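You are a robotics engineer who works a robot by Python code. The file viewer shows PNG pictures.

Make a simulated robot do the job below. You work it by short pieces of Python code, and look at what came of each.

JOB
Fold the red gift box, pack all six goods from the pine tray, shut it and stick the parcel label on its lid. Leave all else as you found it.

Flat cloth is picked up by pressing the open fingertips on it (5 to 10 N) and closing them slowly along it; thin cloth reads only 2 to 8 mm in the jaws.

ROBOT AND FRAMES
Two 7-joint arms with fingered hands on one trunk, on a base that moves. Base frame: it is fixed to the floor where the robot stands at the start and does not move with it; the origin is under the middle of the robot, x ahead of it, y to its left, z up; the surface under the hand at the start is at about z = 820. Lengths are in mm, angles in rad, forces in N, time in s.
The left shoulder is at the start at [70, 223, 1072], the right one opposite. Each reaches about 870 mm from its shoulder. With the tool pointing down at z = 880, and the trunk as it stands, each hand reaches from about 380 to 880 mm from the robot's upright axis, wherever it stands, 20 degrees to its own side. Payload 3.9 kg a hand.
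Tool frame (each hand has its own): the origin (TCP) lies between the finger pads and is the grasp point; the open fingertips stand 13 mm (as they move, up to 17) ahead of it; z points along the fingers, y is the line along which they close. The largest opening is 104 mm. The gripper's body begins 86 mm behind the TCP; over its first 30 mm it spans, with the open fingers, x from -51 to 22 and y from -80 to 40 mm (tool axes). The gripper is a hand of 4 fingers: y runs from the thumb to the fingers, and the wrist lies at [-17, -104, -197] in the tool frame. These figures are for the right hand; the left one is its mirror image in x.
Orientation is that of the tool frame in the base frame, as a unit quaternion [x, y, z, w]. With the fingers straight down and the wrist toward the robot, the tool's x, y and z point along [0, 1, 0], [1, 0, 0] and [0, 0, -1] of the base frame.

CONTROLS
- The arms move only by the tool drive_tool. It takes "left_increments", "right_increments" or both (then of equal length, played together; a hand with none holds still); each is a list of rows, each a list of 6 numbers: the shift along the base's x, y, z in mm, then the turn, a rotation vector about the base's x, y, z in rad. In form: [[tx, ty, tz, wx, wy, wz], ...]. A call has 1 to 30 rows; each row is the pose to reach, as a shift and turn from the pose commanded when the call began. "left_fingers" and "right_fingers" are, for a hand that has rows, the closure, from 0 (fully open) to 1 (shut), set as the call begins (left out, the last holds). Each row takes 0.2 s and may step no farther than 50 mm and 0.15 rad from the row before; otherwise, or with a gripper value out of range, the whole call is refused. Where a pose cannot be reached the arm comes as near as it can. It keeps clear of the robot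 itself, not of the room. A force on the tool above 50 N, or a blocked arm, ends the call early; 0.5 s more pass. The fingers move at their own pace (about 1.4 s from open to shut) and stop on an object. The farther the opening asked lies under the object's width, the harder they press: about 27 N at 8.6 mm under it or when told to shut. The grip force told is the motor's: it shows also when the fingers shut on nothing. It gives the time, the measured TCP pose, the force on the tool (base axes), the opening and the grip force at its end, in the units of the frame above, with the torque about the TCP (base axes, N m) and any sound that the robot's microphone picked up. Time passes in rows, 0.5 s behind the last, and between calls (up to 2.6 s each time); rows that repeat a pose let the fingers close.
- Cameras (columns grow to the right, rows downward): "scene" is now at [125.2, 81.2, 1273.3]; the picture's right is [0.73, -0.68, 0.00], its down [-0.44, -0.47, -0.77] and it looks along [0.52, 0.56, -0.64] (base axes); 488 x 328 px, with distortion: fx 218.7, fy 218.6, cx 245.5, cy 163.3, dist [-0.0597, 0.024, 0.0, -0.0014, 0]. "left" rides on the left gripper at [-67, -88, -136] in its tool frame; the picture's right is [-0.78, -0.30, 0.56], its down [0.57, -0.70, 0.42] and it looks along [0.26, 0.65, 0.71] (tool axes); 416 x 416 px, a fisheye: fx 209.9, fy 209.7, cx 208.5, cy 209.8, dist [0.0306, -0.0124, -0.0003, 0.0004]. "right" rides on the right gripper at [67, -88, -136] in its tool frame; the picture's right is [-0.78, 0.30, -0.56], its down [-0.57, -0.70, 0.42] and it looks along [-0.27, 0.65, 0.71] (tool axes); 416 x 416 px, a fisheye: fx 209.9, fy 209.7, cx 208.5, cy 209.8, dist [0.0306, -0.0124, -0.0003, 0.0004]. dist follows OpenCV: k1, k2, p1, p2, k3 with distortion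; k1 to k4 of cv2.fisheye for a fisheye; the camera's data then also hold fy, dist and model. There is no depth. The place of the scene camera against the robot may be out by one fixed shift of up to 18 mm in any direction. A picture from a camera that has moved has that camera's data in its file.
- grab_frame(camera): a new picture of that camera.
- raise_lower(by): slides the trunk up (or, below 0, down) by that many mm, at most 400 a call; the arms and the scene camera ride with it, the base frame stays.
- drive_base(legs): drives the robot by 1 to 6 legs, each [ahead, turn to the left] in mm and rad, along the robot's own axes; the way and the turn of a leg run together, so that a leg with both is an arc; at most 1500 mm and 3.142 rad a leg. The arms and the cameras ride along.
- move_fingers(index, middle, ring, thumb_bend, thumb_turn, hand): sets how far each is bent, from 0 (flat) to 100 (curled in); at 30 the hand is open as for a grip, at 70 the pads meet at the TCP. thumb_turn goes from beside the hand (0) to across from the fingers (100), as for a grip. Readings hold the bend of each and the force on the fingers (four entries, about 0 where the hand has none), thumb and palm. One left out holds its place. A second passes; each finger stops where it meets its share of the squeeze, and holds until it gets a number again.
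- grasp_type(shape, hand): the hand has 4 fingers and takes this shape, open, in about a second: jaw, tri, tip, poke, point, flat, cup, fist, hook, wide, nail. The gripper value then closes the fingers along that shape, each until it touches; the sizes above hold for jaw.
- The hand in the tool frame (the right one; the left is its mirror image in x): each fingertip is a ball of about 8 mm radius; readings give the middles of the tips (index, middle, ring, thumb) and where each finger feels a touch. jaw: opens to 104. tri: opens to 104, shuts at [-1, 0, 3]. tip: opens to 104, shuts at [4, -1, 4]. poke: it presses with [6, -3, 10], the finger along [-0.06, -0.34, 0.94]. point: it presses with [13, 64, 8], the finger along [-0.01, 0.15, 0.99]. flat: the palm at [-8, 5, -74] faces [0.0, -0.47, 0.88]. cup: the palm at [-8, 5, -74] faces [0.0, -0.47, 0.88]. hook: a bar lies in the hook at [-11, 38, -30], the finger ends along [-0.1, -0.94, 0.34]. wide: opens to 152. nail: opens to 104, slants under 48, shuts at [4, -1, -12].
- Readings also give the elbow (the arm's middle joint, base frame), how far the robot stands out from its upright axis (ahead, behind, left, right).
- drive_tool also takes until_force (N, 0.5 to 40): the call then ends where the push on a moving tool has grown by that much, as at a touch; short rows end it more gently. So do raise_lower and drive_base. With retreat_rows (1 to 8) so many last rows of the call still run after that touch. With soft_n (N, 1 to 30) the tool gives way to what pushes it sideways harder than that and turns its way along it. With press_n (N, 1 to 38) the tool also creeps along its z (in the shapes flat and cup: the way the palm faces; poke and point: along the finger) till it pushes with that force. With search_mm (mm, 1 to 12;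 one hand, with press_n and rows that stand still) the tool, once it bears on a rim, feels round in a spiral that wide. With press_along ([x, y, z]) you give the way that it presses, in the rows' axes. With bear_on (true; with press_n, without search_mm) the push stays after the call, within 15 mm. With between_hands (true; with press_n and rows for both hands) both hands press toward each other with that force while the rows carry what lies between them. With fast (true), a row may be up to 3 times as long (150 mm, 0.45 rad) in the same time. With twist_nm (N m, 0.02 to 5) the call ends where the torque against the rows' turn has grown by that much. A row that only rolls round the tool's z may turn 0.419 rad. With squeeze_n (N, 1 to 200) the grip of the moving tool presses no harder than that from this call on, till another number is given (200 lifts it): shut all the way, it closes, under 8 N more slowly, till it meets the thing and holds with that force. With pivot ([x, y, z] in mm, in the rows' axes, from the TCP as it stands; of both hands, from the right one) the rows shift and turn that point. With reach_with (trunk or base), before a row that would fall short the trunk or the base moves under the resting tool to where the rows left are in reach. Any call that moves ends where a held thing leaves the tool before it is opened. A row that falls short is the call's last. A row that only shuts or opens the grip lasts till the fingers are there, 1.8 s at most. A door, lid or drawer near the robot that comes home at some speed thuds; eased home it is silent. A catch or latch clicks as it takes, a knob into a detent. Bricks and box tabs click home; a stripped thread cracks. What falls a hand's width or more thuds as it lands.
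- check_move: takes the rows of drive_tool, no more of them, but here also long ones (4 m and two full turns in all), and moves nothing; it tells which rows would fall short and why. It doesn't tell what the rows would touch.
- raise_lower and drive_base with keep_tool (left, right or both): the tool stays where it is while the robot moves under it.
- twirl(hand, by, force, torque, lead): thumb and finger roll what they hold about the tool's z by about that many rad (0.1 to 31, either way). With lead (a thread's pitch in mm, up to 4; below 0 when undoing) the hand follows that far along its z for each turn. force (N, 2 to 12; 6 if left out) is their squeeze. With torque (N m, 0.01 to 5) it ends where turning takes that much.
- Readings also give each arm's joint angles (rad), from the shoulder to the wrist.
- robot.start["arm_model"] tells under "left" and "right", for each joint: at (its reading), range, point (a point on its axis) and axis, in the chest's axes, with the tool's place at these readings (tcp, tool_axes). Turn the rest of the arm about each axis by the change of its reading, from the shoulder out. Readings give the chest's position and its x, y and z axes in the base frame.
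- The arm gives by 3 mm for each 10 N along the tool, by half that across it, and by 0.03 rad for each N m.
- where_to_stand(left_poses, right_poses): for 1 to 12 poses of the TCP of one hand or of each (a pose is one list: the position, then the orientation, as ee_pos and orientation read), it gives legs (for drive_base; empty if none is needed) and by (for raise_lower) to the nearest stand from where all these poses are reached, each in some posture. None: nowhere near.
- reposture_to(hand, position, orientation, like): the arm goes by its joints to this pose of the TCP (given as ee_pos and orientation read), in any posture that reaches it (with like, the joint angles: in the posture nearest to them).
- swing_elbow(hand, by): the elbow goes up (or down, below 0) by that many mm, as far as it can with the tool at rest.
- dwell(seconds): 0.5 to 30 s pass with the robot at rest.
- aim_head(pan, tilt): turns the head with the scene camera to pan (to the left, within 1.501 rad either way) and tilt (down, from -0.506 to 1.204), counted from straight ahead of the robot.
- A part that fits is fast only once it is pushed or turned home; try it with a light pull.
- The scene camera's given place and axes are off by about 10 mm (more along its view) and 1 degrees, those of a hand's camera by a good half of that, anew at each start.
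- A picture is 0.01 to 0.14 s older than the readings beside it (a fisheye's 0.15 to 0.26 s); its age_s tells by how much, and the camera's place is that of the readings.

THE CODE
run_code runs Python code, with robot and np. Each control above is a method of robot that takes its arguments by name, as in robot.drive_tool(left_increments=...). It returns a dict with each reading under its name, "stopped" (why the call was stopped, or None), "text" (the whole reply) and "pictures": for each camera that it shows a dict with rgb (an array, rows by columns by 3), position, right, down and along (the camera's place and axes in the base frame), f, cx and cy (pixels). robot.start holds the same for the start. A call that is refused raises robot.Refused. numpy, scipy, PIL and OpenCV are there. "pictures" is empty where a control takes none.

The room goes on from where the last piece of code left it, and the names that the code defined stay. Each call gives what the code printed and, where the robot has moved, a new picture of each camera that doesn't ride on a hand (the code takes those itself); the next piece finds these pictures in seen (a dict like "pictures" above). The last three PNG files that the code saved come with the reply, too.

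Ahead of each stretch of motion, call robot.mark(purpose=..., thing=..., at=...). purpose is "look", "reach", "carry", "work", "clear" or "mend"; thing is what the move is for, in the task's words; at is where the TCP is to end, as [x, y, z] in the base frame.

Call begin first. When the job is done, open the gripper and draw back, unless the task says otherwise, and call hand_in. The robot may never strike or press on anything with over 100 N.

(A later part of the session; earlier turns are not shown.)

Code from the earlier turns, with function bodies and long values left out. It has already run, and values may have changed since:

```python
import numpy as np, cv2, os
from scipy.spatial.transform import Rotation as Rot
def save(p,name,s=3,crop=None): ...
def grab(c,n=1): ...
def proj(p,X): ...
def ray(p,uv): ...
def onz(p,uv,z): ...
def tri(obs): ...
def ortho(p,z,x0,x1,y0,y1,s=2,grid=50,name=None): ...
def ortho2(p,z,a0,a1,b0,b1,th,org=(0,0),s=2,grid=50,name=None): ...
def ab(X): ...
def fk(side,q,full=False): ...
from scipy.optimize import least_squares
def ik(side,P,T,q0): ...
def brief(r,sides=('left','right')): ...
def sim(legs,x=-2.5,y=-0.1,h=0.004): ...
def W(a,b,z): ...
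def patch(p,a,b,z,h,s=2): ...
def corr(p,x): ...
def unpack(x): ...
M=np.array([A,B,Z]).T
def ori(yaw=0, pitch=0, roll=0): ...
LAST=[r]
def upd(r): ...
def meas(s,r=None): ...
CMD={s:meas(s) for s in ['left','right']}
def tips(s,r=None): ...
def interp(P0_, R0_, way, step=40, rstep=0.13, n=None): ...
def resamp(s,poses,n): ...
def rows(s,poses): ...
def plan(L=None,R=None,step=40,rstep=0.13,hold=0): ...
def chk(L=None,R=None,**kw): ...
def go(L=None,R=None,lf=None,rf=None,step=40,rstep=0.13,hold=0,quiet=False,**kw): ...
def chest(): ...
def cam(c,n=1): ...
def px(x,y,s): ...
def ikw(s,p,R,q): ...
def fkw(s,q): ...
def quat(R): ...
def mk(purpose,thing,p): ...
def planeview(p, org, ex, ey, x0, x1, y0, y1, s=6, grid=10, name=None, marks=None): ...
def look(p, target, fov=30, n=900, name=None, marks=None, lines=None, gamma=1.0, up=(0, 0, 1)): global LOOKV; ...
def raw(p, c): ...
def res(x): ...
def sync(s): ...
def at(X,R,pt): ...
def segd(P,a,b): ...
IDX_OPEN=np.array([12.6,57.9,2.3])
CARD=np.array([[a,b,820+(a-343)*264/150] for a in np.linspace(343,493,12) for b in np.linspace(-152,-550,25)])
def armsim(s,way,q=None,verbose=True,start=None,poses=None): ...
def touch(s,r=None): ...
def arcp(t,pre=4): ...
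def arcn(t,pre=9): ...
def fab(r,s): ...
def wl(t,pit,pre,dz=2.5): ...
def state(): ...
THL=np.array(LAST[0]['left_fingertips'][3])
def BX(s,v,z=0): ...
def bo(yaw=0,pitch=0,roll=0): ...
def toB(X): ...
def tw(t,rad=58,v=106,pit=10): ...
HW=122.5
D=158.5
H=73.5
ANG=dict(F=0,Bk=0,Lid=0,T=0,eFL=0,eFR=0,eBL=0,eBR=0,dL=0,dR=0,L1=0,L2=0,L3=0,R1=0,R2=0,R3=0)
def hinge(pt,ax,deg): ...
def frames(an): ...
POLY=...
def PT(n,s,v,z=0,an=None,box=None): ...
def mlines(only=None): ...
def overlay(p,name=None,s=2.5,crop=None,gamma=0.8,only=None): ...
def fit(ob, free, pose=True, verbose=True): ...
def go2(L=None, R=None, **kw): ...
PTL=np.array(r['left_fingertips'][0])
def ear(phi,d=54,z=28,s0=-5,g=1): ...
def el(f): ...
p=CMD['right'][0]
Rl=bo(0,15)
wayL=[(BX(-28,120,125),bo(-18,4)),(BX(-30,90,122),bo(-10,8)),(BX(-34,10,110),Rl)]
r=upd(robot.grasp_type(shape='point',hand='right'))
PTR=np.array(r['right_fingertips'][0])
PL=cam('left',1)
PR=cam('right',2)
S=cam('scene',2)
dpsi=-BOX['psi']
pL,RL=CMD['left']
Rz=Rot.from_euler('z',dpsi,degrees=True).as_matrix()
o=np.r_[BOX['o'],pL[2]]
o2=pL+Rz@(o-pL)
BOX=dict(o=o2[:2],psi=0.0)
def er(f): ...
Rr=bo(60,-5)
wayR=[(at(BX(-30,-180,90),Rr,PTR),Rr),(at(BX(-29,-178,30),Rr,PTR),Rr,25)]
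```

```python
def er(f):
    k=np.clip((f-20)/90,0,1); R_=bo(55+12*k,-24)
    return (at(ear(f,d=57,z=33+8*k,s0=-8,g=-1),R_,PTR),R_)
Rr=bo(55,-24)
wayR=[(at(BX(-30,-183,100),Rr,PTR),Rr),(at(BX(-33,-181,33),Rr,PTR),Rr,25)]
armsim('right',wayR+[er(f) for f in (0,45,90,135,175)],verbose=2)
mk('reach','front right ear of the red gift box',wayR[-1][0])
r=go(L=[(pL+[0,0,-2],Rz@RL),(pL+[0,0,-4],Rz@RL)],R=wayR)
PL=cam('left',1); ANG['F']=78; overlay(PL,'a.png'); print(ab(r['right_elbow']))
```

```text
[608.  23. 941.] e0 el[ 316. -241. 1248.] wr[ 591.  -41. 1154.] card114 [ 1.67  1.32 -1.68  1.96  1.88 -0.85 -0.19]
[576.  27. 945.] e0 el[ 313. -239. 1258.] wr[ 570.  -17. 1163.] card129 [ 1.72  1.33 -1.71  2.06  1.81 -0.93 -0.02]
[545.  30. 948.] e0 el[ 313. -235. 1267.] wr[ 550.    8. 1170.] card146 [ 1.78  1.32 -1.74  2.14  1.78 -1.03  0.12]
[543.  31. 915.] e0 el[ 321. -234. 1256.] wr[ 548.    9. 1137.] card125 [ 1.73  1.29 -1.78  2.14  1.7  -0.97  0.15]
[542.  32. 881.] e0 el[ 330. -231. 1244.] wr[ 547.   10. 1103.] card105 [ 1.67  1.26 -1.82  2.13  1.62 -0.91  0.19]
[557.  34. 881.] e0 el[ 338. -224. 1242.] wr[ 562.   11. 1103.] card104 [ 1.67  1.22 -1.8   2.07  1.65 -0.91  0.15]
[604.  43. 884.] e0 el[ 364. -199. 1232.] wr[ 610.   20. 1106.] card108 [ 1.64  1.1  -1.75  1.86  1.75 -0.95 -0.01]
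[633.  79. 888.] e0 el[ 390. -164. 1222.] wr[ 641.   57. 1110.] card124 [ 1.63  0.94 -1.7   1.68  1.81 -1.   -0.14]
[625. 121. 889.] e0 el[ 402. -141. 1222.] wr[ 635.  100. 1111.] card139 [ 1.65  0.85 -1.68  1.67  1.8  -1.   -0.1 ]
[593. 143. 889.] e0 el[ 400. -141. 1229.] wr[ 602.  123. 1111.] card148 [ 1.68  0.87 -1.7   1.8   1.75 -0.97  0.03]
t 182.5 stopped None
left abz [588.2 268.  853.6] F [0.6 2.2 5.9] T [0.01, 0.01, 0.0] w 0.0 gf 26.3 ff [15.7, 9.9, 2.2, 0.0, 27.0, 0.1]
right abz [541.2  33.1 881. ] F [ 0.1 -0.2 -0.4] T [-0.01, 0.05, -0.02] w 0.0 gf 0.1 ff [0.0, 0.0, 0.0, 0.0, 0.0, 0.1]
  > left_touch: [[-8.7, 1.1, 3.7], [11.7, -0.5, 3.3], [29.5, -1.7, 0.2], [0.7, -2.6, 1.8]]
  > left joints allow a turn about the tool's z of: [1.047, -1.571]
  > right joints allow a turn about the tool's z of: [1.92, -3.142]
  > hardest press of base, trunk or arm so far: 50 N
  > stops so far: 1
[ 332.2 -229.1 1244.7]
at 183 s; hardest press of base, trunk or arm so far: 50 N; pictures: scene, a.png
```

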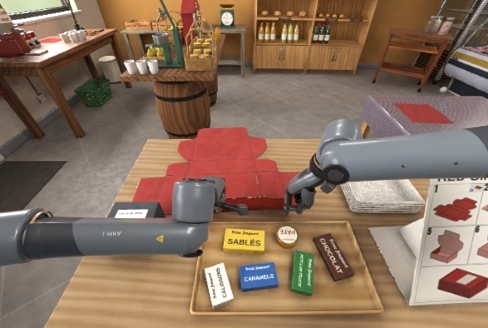

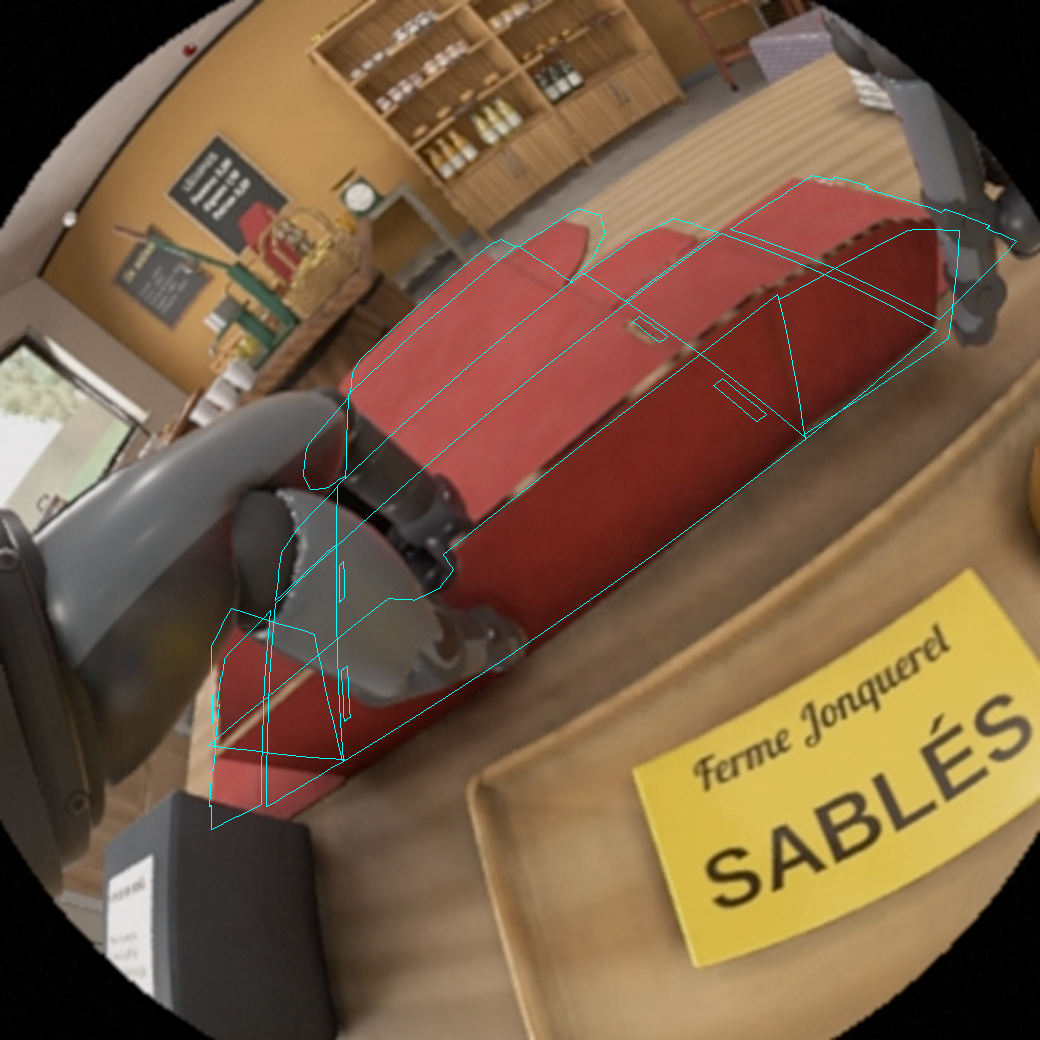

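```python
BOX['psi']=0.8; BOX['o']=np.array([595.,266.])
mk('work','front right ear of the red gift box (fold in)',er(168)[0])
pL,RL=CMD['left']
r=go2(L=[(pL+[0,0,-1],Rot.from_euler('z',-3,degrees=True).as_matrix()@RL)]*1+[(pL+[0,0,-1],Rot.from_euler('z',-3,degrees=True).as_matrix()@RL)]*14,R=[er(f) for f in np.arange(-12,169,12.8)],hold=1)
print(toB(tips('right')[0]))
PL=cam('left',1); S=cam('scene',1); ANG['eFR']=165; overlay(PL,'a.png'); overlay(S,'c.png',4,(70,90,370,260));
```

```text
t 186.1 stopped None
left abz [587.7 268.9 853.5] F [-0.1  1.9  7.6] T [0.03, -0.07, 0.02] w 0.0 gf 27.1 ff [17.2, 9.7, 1.4, 0.0, 27.2, 0.0]
right abz [602.8 141.8 888.8] F [-0.5 -0.4 -0.3] T [0.0, -0.03, -0.04] w 0.0 gf 0.1 ff [0.5, 0.0, 0.0, 0.0, 0.0, 0.0]
  > left_touch: [[-8.3, 1.8, 3.6], [10.5, 0.5, 4.3], [28.7, -3.2, 0.1], [1.5, -2.1, 1.8]]
  > right_touch: [[20.5, 62.5, 0.9], -, -, -]
  > left joints allow a turn about the tool's z of: [1.047, -1.047]
  > right joints allow a turn about the tool's z of: [1.047, -1.571]
  > hardest press of base, trunk or arm so far: 50 N
  > stops so far: 1
[ 17.1 -65.9  40.3]
at 186 s; hardest press of base, trunk or arm so far: 50 N; pictures: scene, a.png, c.png
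```

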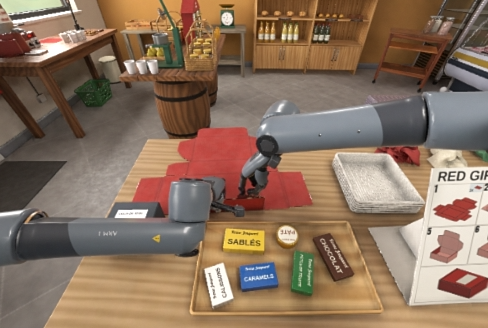

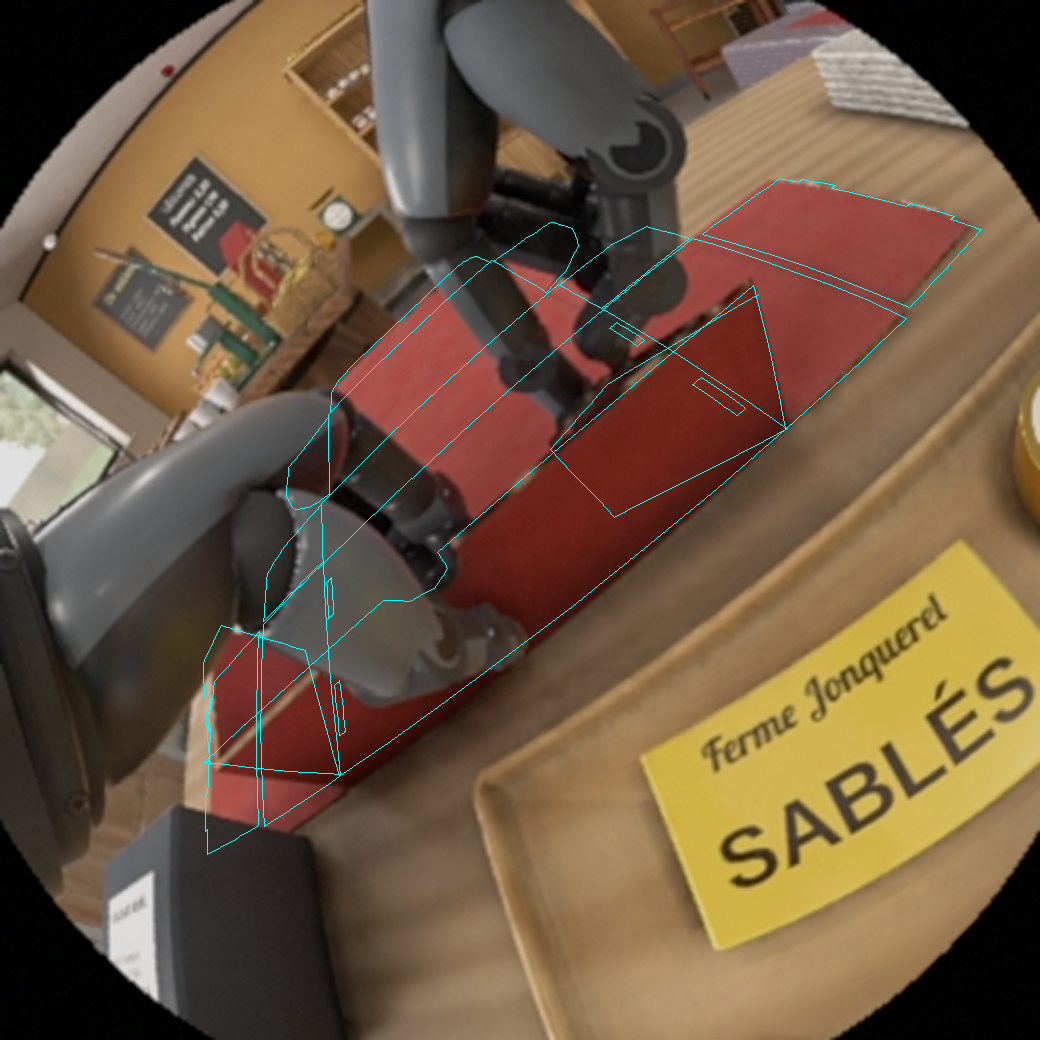

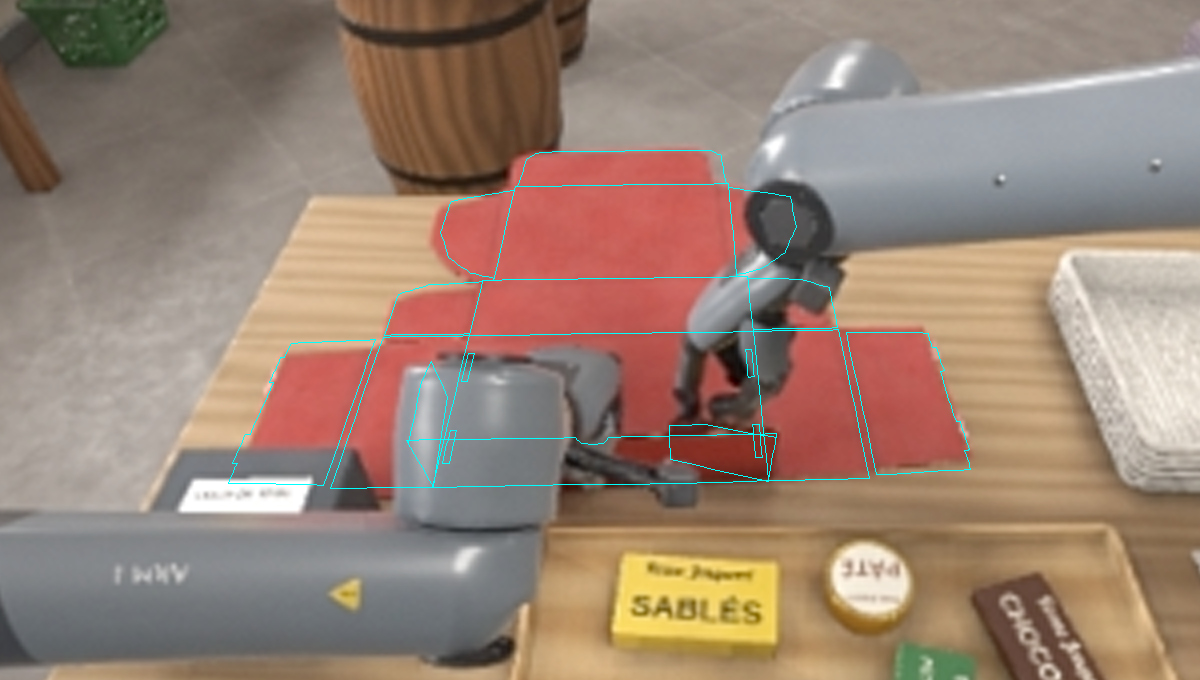

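```python
ps=cam('scene'); pl=cam('left'); pr=cam('right')
save(ps,'s.png',2.5); save(pl,'l.png',2); save(pr,'r.png',2)
print(LAST[0]['text'])
```

```text
t: 186.1
left_ee_pos: [444.2, 469.5, 853.5]
left_orientation: [0.596, 0.801, 0.044, 0.033]
left_ft_force: [-0.8, 1.7, 7.6]
left_torque: [0.03, -0.07, 0.02]
left_gripper_width: 0.0
left_gripper_force: 27.1
left_shape: jaw
left_bend: [71.0, 71.0, 71.0, 71.0, 100.0]
left_finger forces: [17.2, 9.7, 1.4, 0.0, 27.2, 0.0]
left_fingertips: [[-7.2, 7.1, 2.5], [11.2, 5.1, 3.9], [29.6, 3.4, -0.9], [0.0, -7.6, 2.8]]
left_touch: [[-8.3, 1.8, 3.6], [10.5, 0.5, 4.3], [28.7, -3.2, 0.1], [1.5, -2.1, 1.8]]
left_joint angles: [0.991, 1.061, -1.41, 2.206, 0.36, -1.211, 1.56]
left_elbow: [80.4, 698.8, 1091.3]
right_ee_pos: [505.8, 357.3, 888.8]
right_orientation: [0.001, 0.978, -0.207, 0.0]
right_ft_force: [-0.3, -0.6, -0.3]
right_torque: [0.0, -0.03, -0.04]
right_gripper_width: 0.0
right_gripper_force: 0.1
right_shape: point
right_bend: [28.0, 100.0, 100.0, 100.0, 87.0]
right_finger forces: [0.5, 0.0, 0.0, 0.0, 0.0, 0.0]
right_fingertips: [[12.6, 63.6, 0.3], [-11.4, -7.0, -56.5], [-29.6, -9.2, -61.4], [18.3, 30.1, -26.2]]
right_touch: [[20.5, 62.5, 0.9], -, -, -]
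right_joint angles: [1.682, 0.848, -1.71, 1.754, 1.773, -0.969, -0.026]
right_elbow: [424.5, 19.3, 1229.8]
left joints allow a turn about the tool's z of: [1.047, -1.047]
right joints allow a turn about the tool's z of: [1.047, -1.571]
trunk travel left (down, up): [-600.0, 340.0]
robot x, y, heading: [-25.8, 199.4, 0.379]
stands out: [618.0, 235.0, 496.0, 403.0]
chest position: [-24.4, 200.3, 1148.6]
chest axes: [[0.9295, 0.3689, 0.0006], [-0.3689, 0.9295, -0.0001], [-0.0006, -0.0001, 1.0]]
head pan, tilt: [0.0, 0.721]
hardest press of base, trunk or arm so far: 50 N
stops so far: 1
at 186 s; hardest press of base, trunk or arm so far: 50 N; pictures: s.png, l.png, r.png
```

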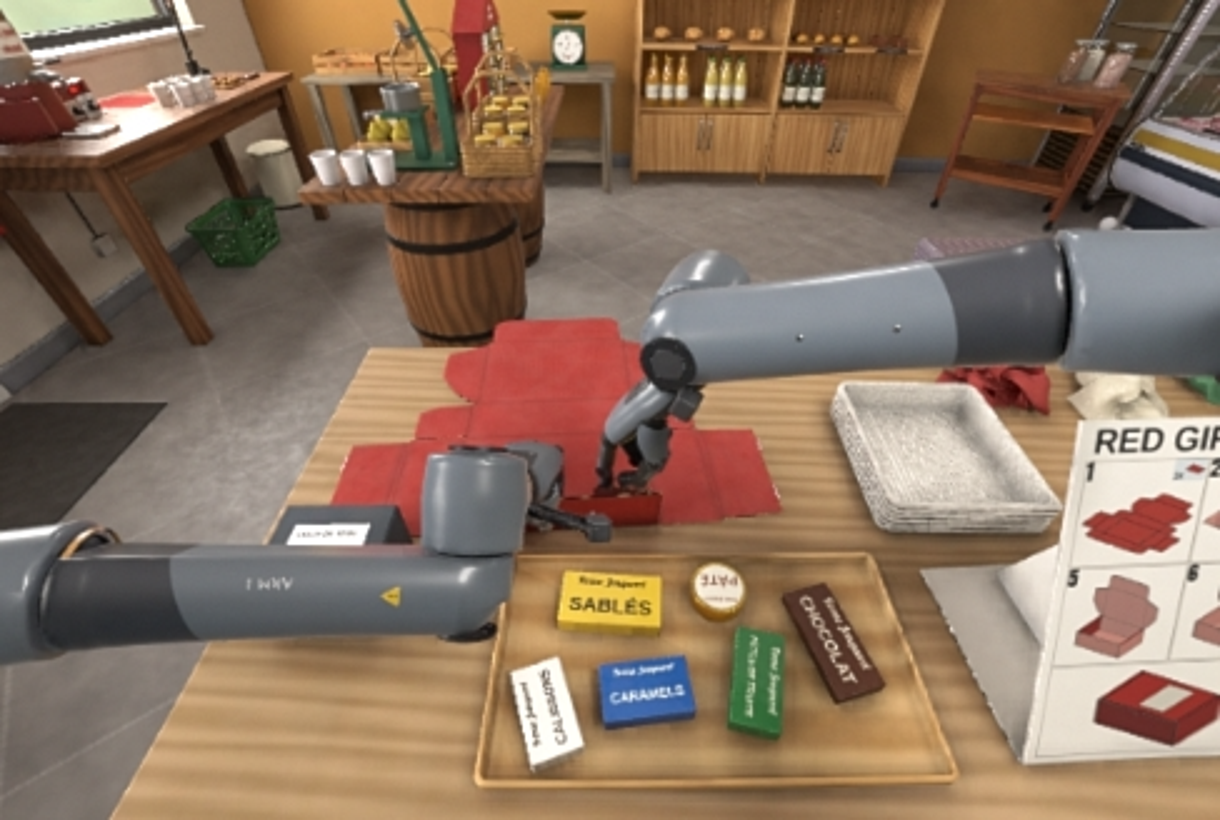

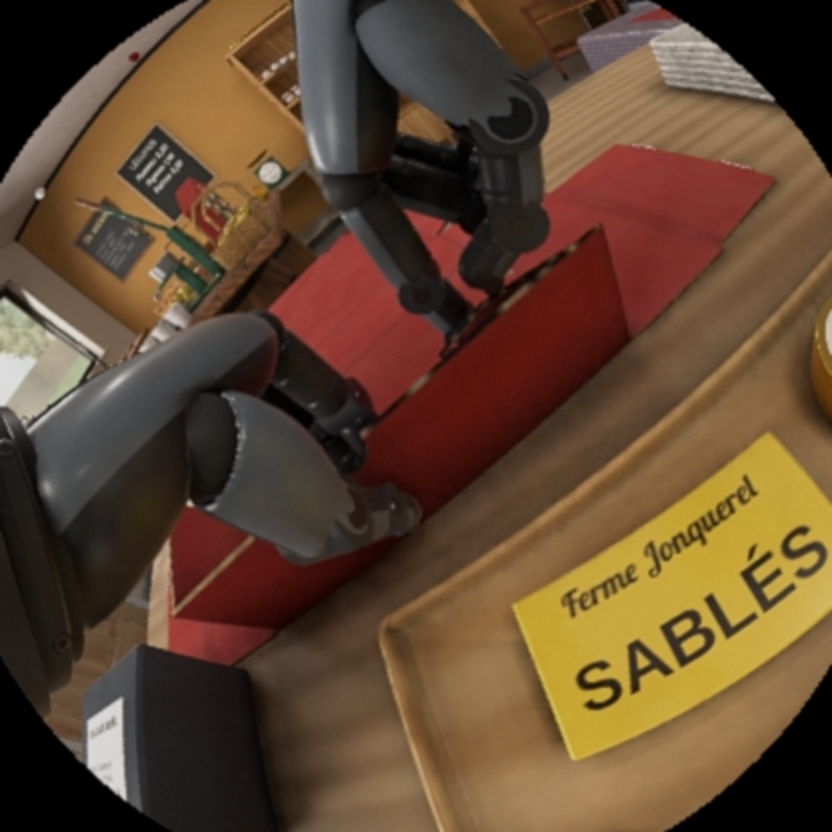

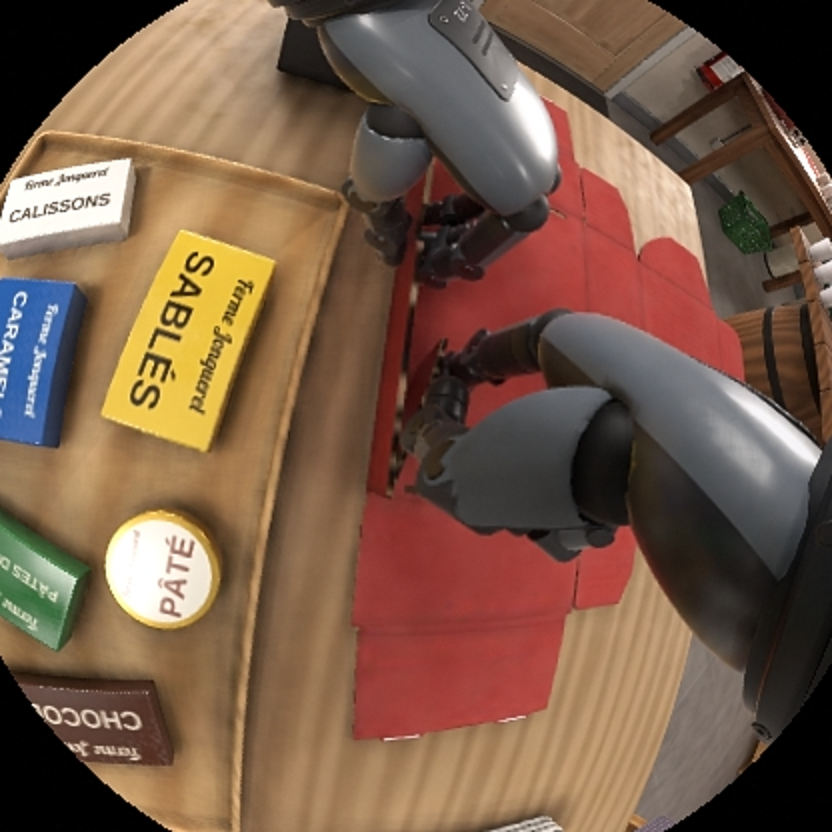

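```python
print(THL,PTL,PTR)
way=[(at(BX(30,-92,40),bo(67,-24),PTR),bo(67,-24)),(at(BX(45,-115,42),bo(67,-22),PTR),bo(67,-22)),(at(BX(48,-145,55),bo(68,-20),PTR),bo(68,-20)),(at(BX(70,-160,105),bo(74,-14,-6),PTR),bo(74,-14,-6))]
q=armsim('right',way,verbose=2)
THR=np.array([0.5,-30,-13.])
Rn=bo(90,-6,-20)
w2=[(at(BX(187,-215,50),Rn,THR),Rn),(at(BX(187,-205,8),Rn,THR),Rn),(at(BX(187,-150,75),bo(90,0,-20),THR),bo(90,0,-20)),(at(BX(187,-65,15),bo(90,0,-20),THR),bo(90,0,-20))]
print(); q2=armsim('right',w2,q=q,start=way[-1],verbose=2)
Rw=bo(90,-6,-8)
w3=[(at(BX(140,-150,110),bo(90,0,-15),THR),bo(90,0,-15)),(at(BX(80,-290,40),Rw,THR),Rw),(at(BX(80,-282,8),Rw,THR),Rw)]
print(); q3=armsim('right',w3,q=q2,start=w2[-1],verbose=2)
```

```text
[ -0.7 -30.4 -13.2] [-13.7  62.9  -0.7] [13.3 60.7  1.4]
[618. 119. 888.] e0 el[ 399. -144. 1228.] wr[ 628.   98. 1110.] card141 [ 1.66  0.87 -1.71  1.71  1.8  -0.98 -0.11]
[633.  95. 889.] e0 el[ 393. -158. 1223.] wr[ 640.   67. 1110.] card129 [ 1.63  0.92 -1.69  1.68  1.82 -0.97 -0.19]
[637.  64. 900.] e0 el[ 379. -181. 1226.] wr[ 642.   29. 1120.] card119 [ 1.62  1.01 -1.67  1.7   1.86 -0.97 -0.3 ]
[651.  56. 922.] e0 el[ 371. -190. 1231.] wr[ 644.   13. 1141.] card124 [ 1.62  1.06 -1.63  1.7   1.88 -0.96 -0.41]
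[665.  47. 945.] e0 el[ 363. -199. 1235.] wr[ 647.   -3. 1162.] card130 [ 1.62  1.1  -1.59  1.69  1.91 -0.96 -0.53]

[696.  56. 923.] e0 el[ 378. -185. 1215.] wr[ 669.   -2. 1137.] card113 [ 1.56  1.02 -1.56  1.57  1.91 -0.9  -0.68]
[727.  65. 901.] e0 el[ 392. -169. 1193.] wr[ 691.   -2. 1111.] card97 [ 1.5   0.93 -1.52  1.43  1.92 -0.86 -0.85]
[758.  74. 879.] e0 el[ 404. -147. 1167.] wr[ 715.   -2. 1085.] card80 [ 1.43  0.82 -1.47  1.25  1.95 -0.85 -1.05]
[790.  82. 857.] e0 el[ 416. -116. 1140.] wr[ 739.   -2. 1058.] card74 [ 1.37  0.67 -1.38  1.01  1.99 -0.87 -1.3 ]
[789.  92. 815.] e0 el[ 418.  -97. 1117.] wr[ 739.    8. 1016.] card77 [ 1.32  0.59 -1.38  0.92  1.98 -0.83 -1.35]
[789. 120. 850.] e0 el[ 420.  -98. 1131.] wr[ 739.   25. 1046.] card85 [ 1.36  0.61 -1.37  0.98  1.99 -0.83 -1.29]
[789. 149. 885.] e0 el[ 422.  -95. 1144.] wr[ 739.   43. 1076.] card96 [ 1.4   0.61 -1.34  1.01  2.01 -0.84 -1.23]
[788. 177. 865.] e0 el[ 426.  -72. 1133.] wr[ 738.   72. 1056.] card110 [ 1.4   0.52 -1.36  0.95  2.   -0.8  -1.22]
[788. 205. 845.] e0 el[ 428.  -44. 1122.] wr[ 738.  100. 1036.] card130 [ 1.39  0.42 -1.36  0.85  1.98 -0.78 -1.23]
[787. 234. 825.] e0 el[ 426.   -7. 1109.] wr[ 738.  128. 1016.] card161 [ 1.38  0.28 -1.34  0.69  1.97 -0.78 -1.27]

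[772. 205. 857.] e0 el[ 427.  -64. 1133.] wr[ 727.  100. 1049.] card117 [ 1.4   0.49 -1.39  0.99  1.97 -0.77 -1.14]
[756. 177. 889.] e0 el[ 420. -104. 1154.] wr[ 717.   72. 1082.] card101 [ 1.43  0.65 -1.4   1.17  1.99 -0.81 -1.08]
[741. 148. 920.] e0 el[ 410. -135. 1174.] wr[ 707.   43. 1114.] card101 [ 1.46  0.78 -1.38  1.3   2.03 -0.86 -1.04]
[726. 112. 902.] e0 el[ 399. -158. 1171.] wr[ 698.   13. 1100.] card86 [ 1.42  0.86 -1.4   1.36  2.04 -0.87 -1.06]
[711.  77. 883.] e0 el[ 387. -178. 1169.] wr[ 689.  -18. 1084.] card71 [ 1.39  0.93 -1.41  1.41  2.05 -0.89 -1.09]
[696.  41. 865.] e0 el[ 376. -196. 1166.] wr[ 680.  -48. 1069.] card54 [ 1.35  1.   -1.43  1.45  2.06 -0.9  -1.13]
[681.   6. 847.] e0 el[ 364. -210. 1163.] wr[ 672.  -78. 1053.] card39 [ 1.32  1.05 -1.44  1.47  2.07 -0.92 -1.17]
[681.  14. 815.] e0 el[ 370. -202. 1148.] wr[ 671.  -70. 1021.] card20 [ 1.28  1.   -1.46  1.43  2.05 -0.88 -1.19]
at 186 s; hardest press of base, trunk or arm so far: 50 N; pictures: none, as the robot has not moved
```

```python
def nullscan(s,p,R_,q,dz=0,ks=np.arange(-0.6,1.01,0.2)):
    c,Rc=chest(); c=c+[0,0,dz]
    q,e=ik(s,Rc.T@(M@p-c),Rc.T@M@R_,q)
    for k in ks:
        qq=q.copy()
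        for it in range(8):
            q0=qq.copy(); q0[2]=q[2]+k*(it+1)/8
            def f(x):
                P_,T_=fk(s,x); return np.r_[P_-Rc.T@(M@p-c),300*Rot.from_matrix(T_@(Rc.T@M@R_).T).as_rotvec(),0.2*(x-q0),100*(x[2]-q0[2])]
            qq=least_squares(f,q0).x
        P_,T_,pts=fkw(s,qq); pts=pts+[0,0,dz]
        d=min(segd(CARD,pts[4],pts[5]),segd(CARD,pts[3],pts[4]),segd(CARD,pts[1],pts[3]))
        print(round(k,1),'el',np.round(pts[3]),np.round(pts[4]),'wr',np.round(pts[5]),'card',round(d),np.round(qq,2),round(np.linalg.norm(P_+[0,0,dz]-p),1))
nullscan('right',*w3[-1],q3,ks=[-1.0,-0.8,-0.6,-0.4,-0.2,0,0.3])
print(); nullscan('right',*w2[1],q2,ks=[-1.0,-0.8,-0.6,-0.4,-0.2,0,0.3])
```

```text
-1.0 el [ 413.  -88. 1252.] [ 513.  -74. 1201.] wr [ 671.  -70. 1021.] card 122 [ 1.85  0.66 -2.46  1.19  3.29 -0.74 -1.86] 0.0
-0.8 el [ 406. -121. 1241.] [ 505.  -98. 1191.] wr [ 671.  -70. 1021.] card 104 [ 1.78  0.78 -2.26  1.26  2.98 -0.71 -1.69] 0.0
-0.6 el [ 397. -150. 1223.] [ 496. -120. 1176.] wr [ 671.  -70. 1021.] card 83 [ 1.68  0.88 -2.06  1.33  2.68 -0.71 -1.51] 0.0
-0.4 el [ 388. -173. 1201.] [ 486. -138. 1158.] wr [ 671.  -70. 1021.] card 62 [ 1.55  0.95 -1.86  1.38  2.43 -0.74 -1.37] 0.0
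-0.2 el [ 379. -191. 1175.] [ 478. -151. 1138.] wr [ 671.  -70. 1021.] card 41 [ 1.42  0.99 -1.66  1.41  2.22 -0.8  -1.26] 0.0
0 el [ 370. -202. 1148.] [ 470. -160. 1116.] wr [ 671.  -70. 1021.] card 20 [ 1.28  1.   -1.46  1.43  2.05 -0.88 -1.19] 0.0
0.3 el [ 358. -209. 1104.] [ 460. -165. 1082.] wr [ 671.  -70. 1021.] card 11 [ 1.07  0.97 -1.16  1.44  1.82 -1.01 -1.12] 0.0

-1.0 el [ 432.  -14. 1175.] [ 541.    2. 1151.] wr [ 739.    8. 1016.] card 166 [ 1.67  0.34 -2.38  0.63  3.29 -0.78 -1.84] 0.0
-0.8 el [ 432.  -33. 1174.] [ 540.  -14. 1147.] wr [ 739.    8. 1016.] card 150 [ 1.64  0.42 -2.18  0.7   3.02 -0.74 -1.75] 0.0
-0.6 el [ 431.  -53. 1168.] [ 537.  -30. 1140.] wr [ 739.    8. 1016.] card 131 [ 1.58  0.49 -1.98  0.77  2.74 -0.72 -1.64] 0.0
-0.4 el [ 428.  -72. 1156.] [ 534.  -45. 1127.] wr [ 739.    8. 1016.] card 110 [ 1.51  0.54 -1.78  0.84  2.46 -0.73 -1.52] 0.0
-0.2 el [ 423.  -88. 1138.] [ 529.  -57. 1111.] wr [ 739.    8. 1016.] card 91 [ 1.42  0.58 -1.58  0.89  2.2  -0.77 -1.42] 0.0
0 el [ 418.  -97. 1116.] [ 524.  -65. 1092.] wr [ 739.    8. 1016.] card 77 [ 1.32  0.59 -1.38  0.92  1.97 -0.83 -1.35] 0.0
0.3 el [ 409.  -99. 1081.] [ 516.  -66. 1062.] wr [ 739.    8. 1016.] card 72 [ 1.18  0.55 -1.08  0.94  1.67 -0.95 -1.3 ] 0.0
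at 186 s; hardest press of base, trunk or arm so far: 50 N; pictures: none, as the robot has not moved
```

```python
mk('clear','front-right ear of the gift box',way[-1][0])
r=go2(R=[(p,R_,22) for p,R_ in way[:3]]+[way[3]])
print(r['right_joint angles'],ab(r['right_elbow']))
ps=cam('scene'); pl=cam('left'); pr=cam('right')
overlay(ps,'s.png',5,crop=(110,110,330,240)); overlay(pl,'l.png',2); overlay(pr,'r.png',2)
```

```text
t 188.2 stopped None
right abz [665.   45.5 941.1] F [0.1 0.4 0. ] T [0.0, 0.0, -0.02] w 0.0 gf 0.0 ff [0.1, 0.0, 0.1, 0.0, 0.0, 0.0]
  > left_touch: [[-7.4, 1.5, 3.9], [9.8, -0.3, 5.6], [29.2, -3.3, -0.7], [1.1, -1.5, 1.4]]
  > right joints allow a turn about the tool's z of: [3.316, -2.443]
  > hardest press of base, trunk or arm so far: 50 N
  > stops so far: 1
[1.623, 1.103, -1.593, 1.696, 1.913, -0.944, -0.531] [ 360.6 -197.8 1235.6]
at 188 s; hardest press of base, trunk or arm so far: 50 N; pictures: scene, s.png, l.png, r.png
```

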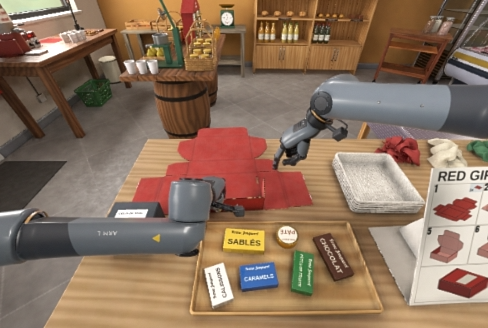

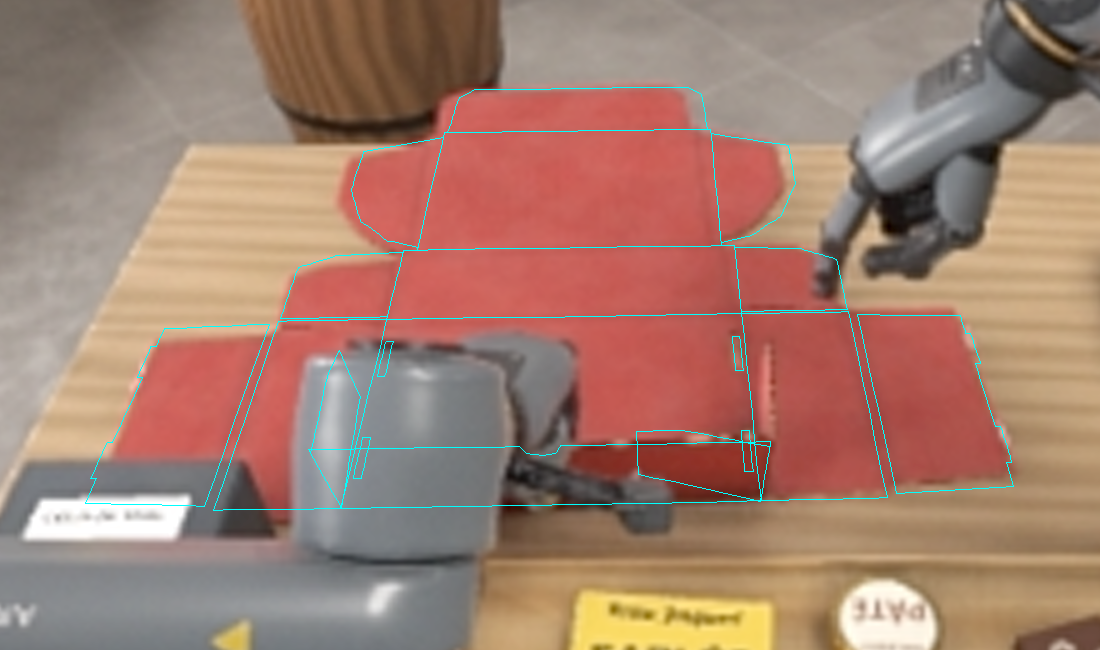

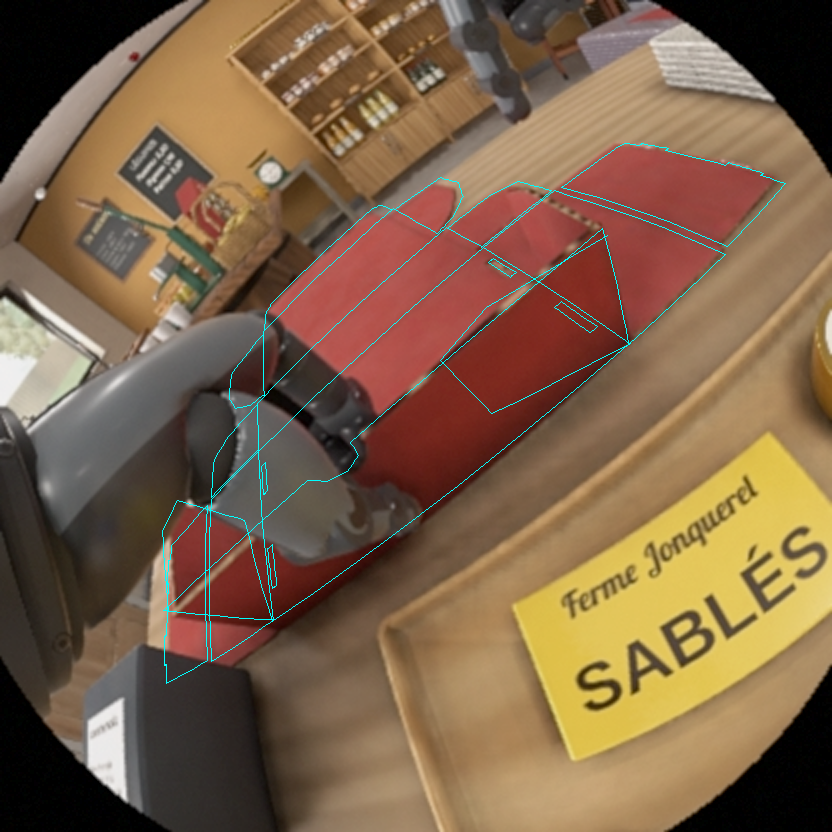

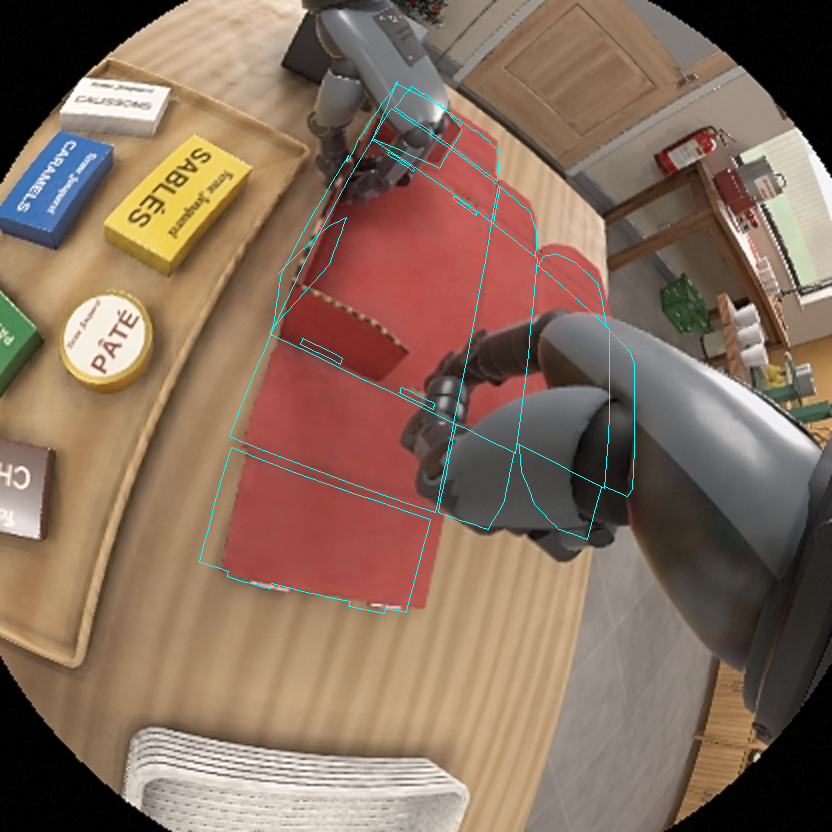

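```python
print({k:v for k,v in POLY.items() if k in('R3','eBR','eFR','dR','T','R1')})
ps=cam('scene',4); pr=cam('right',4); pl=cam('left',4)
ob=[(pr,px(223,569,2),'R3',4,-274.5),(pr,px(425,606,2),'R3',154.5,-274.5),(ps,np.array([110+338/5,110+195/5]),'dL',D+H+76,176),(pr,px(407,351,2),'eFR',-56,-196.5),(pr,px(300,285,2),'eFR',-71.5,-122.5)]
BOX['psi']=3.2; ANG['eFR']=88
overlay(ps,'s.png',5,crop=(110,110,330,240)); overlay(pl,'l.png',2); overlay(pr,'r.png',4,crop=(80,100,300,330))
```

```text
{'T': [[(385.0, 110), (440.0, 107), (452.0, 95), (452.0, -95), (440.0, -107), (385.0, -110)]], 'eFR': [[(-2.5, -122.5), (-2.5, -196.5), (-56, -196.5), (-68.5, -171), (-71.5, -122.5)]], 'eBR': [[(161.0, -122.5), (161.0, -196.5), (214.5, -196.5), (227.0, -171), (230.0, -122.5)]], 'dR': [[(235.0, -112.5), (243.0, -136), (267.0, -161), (307.0, -176), (360.0, -176), (378.0, -112.5)]], 'R1': [[(0, -122.5), (0, -197), (158.5, -197), (158.5, -122.5)]], 'R3': [[(3, -203), (6, -274.5), (24, -274.5), (24, -278), (52, -278), (52, -274.5), (107, -274.5), (107, -278), (135, -278), (135, -274.5), (152.5, -274.5), (155.5, -203), (3, -203)]]}
at 188 s; hardest press of base, trunk or arm so far: 50 N; pictures: s.png, l.png, r.png
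```

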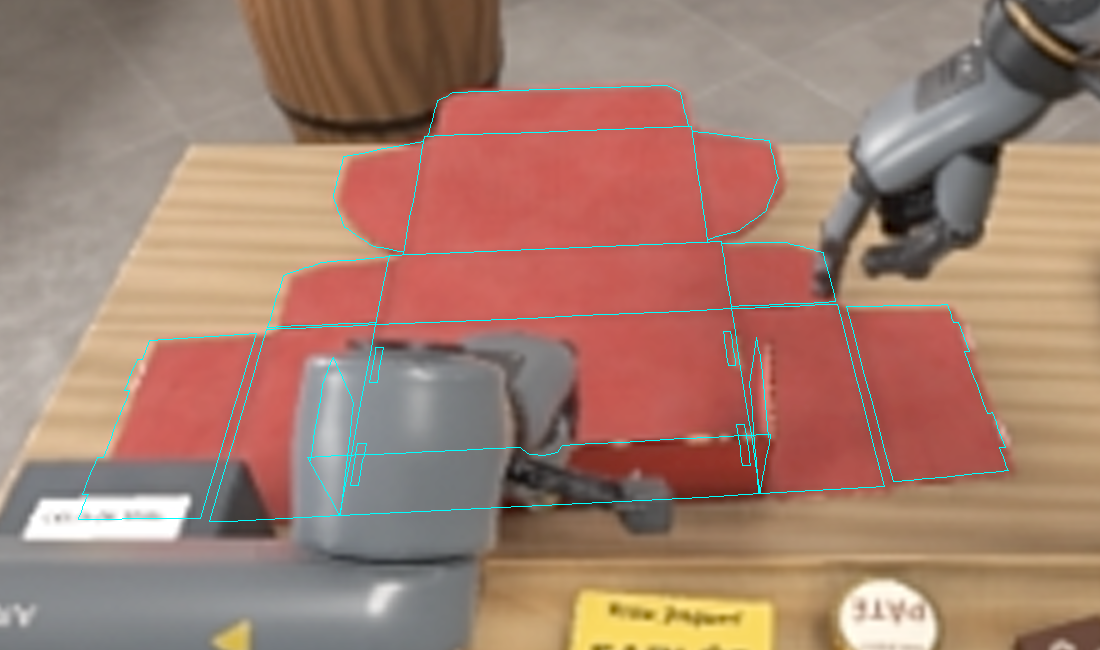

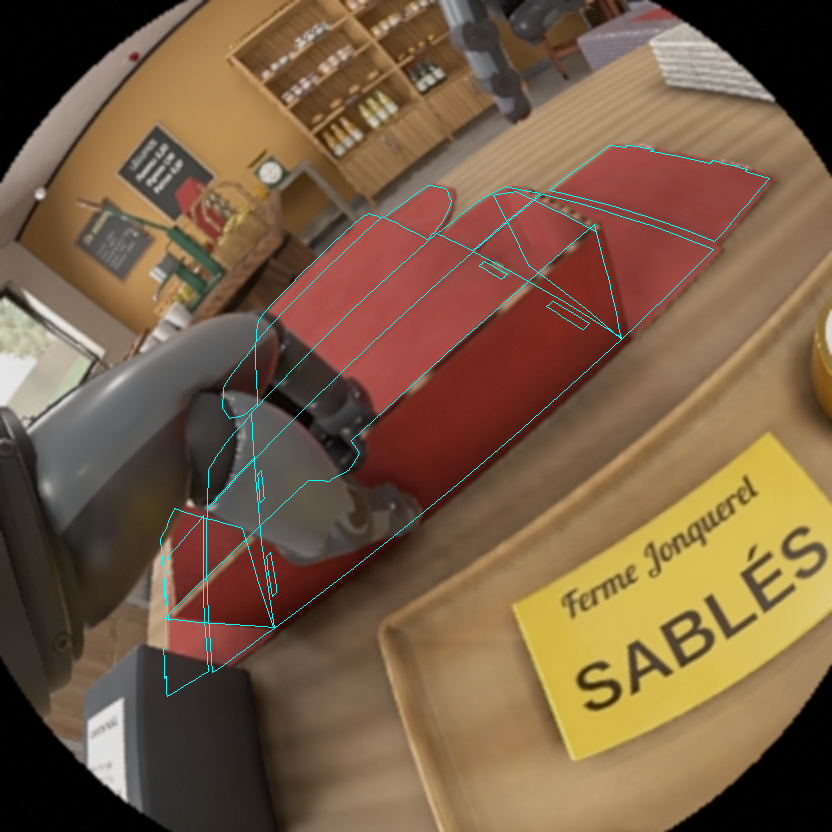

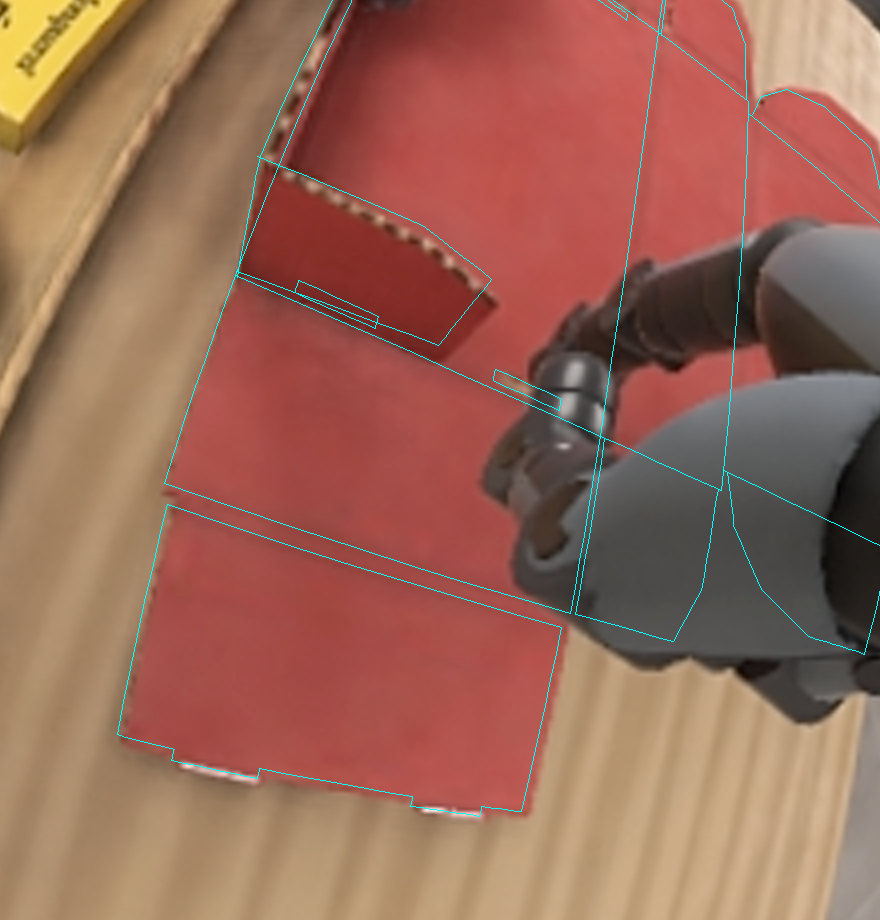

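```python
BOX['o']=np.array([595.,265.]); BOX['psi']=3.2; ANG['eFR']=85; ANG['F']=80
print(IDX_OPEN)
Rh=bo(-90,2.2,20)
p0,R0_=CMD['left']
wl=[(p0+[0,0,72],R0_),(BX(35,20,112),bo(-50,0,10)),(BX(85,35,90),Rh),(BX(85,35,18),Rh)]
q=armsim('left',wl,verbose=2)
r=chk(L=wl)
for t in ([-12,59,3],[11,60,4],[35,60,0],[0,-60,1]): print(np.round(toB(BX(85,35,0)+Rh@np.array(t)),1))
```

```text
[12.6 57.9  2.3]
[586. 270. 886.] e0 el[ 338.  623. 1109.] wr[ 464.  298. 1070.] card451 [ 1.04  1.09 -1.37  2.26  0.45 -1.24  1.53]
[586. 270. 922.] e0 el[ 339.  625. 1127.] wr[ 464.  298. 1106.] card452 [ 1.09  1.13 -1.31  2.3   0.55 -1.28  1.5 ]
[595. 273. 924.] e0 el[ 335.  630. 1137.] wr[ 478.  311. 1110.] card464 [ 1.12  1.16 -1.32  2.28  0.61 -1.17  1.34]
[603. 277. 927.] e0 el[ 332.  633. 1147.] wr[ 493.  323. 1115.] card476 [ 1.14  1.19 -1.32  2.25  0.68 -1.07  1.16]
[612. 280. 929.] e0 el[ 331.  634. 1156.] wr[ 509.  334. 1120.] card487 [ 1.18  1.21 -1.33  2.21  0.78 -0.97  0.96]
[620. 284. 932.] e0 el[ 332.  634. 1164.] wr[ 527.  343. 1125.] card498 [ 1.21  1.22 -1.33  2.17  0.9  -0.9   0.75]
[629. 287. 934.] e0 el[ 335.  631. 1172.] wr[ 545.  351. 1131.] card508 [ 1.25  1.22 -1.34  2.12  1.04 -0.85  0.52]
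[639. 290. 930.] e0 el[ 333.  633. 1173.] wr[ 557.  365. 1124.] card522 [ 1.25  1.23 -1.35  2.08  1.12 -0.76  0.31]
[648. 294. 926.] e0 el[ 333.  633. 1173.] wr[ 571.  378. 1117.] card537 [ 1.26  1.23 -1.35  2.04  1.24 -0.69  0.06]
[658. 298. 921.] e0 el[ 335.  631. 1171.] wr[ 586.  391. 1111.] card551 [ 1.25  1.22 -1.34  1.98  1.4  -0.65 -0.22]
[668. 301. 917.] e0 el[ 338.  628. 1165.] wr[ 603.  402. 1105.] card566 [ 1.23  1.2  -1.29  1.91  1.58 -0.66 -0.52]
[678. 305. 912.] e0 el[ 343.  624. 1155.] wr[ 620.  413. 1099.] card580 [ 1.19  1.16 -1.23  1.82  1.74 -0.71 -0.82]
[678. 305. 876.] e0 el[ 346.  621. 1140.] wr[ 620.  413. 1063.] card580 [ 1.15  1.12 -1.26  1.79  1.7  -0.65 -0.84]
[678. 305. 840.] e0 el[ 348.  616. 1124.] wr[ 620.  413. 1027.] card582 [ 1.11  1.08 -1.29  1.75  1.67 -0.6  -0.87]
every row is in reach
left fingertips at the last pose, as now bent (base frame): [[513.0, 527.0, 836.0], [528.0, 536.0, 841.0], [542.0, 545.0, 852.0], [513.0, 542.0, 838.0]]
[ 74.7 -24.2  -4.7]
[ 96.7 -25.    2.3]
[117.9 -24.5  14.3]
[85.3 94.9 -3.2]
at 188 s; hardest press of base, trunk or arm so far: 50 N; pictures: scene
```

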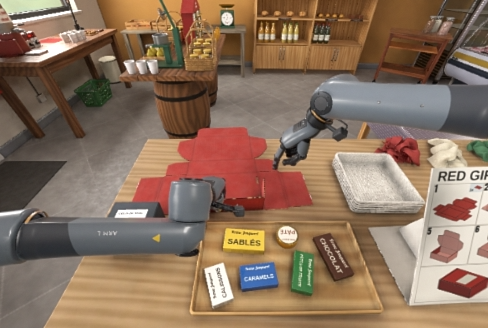

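```python
Rh=bo(-90,2.1,14)
p0,R0_=CMD['left']
mk('clear','front wall of the gift box',p0+[0,0,72])
r=go(L=[(p0+[1,0,5],R0_)],hold=1,quiet=True)
r=go(L=[(p0+[1,0,8],R0_,2),(p0+[1,0,20],R0_,6)],lf=0.62,quiet=True)
print(r['stopped'],r['left_gripper_width'])
r=upd(robot.grasp_type(shape='nail',hand='right'))
r=upd(robot.swing_elbow(hand='right',by=50)); print(r['right_joint angles'],ab(r['right_elbow']))
ps=cam('scene',4); pr=cam('right',4); pl=cam('left',2)
overlay(ps,'s.png',5,crop=(110,110,330,240)); overlay(pl,'l.png',2); overlay(pr,'r.png',4,crop=(80,100,300,330))
```

```text
None 29.4
[1.878, 1.045, -1.92, 1.669, 2.154, -0.798, -0.635] [ 365.9 -171.9 1283.7]
at 192 s; hardest press of base, trunk or arm so far: 50 N; pictures: scene, s.png, l.png, r.png
```

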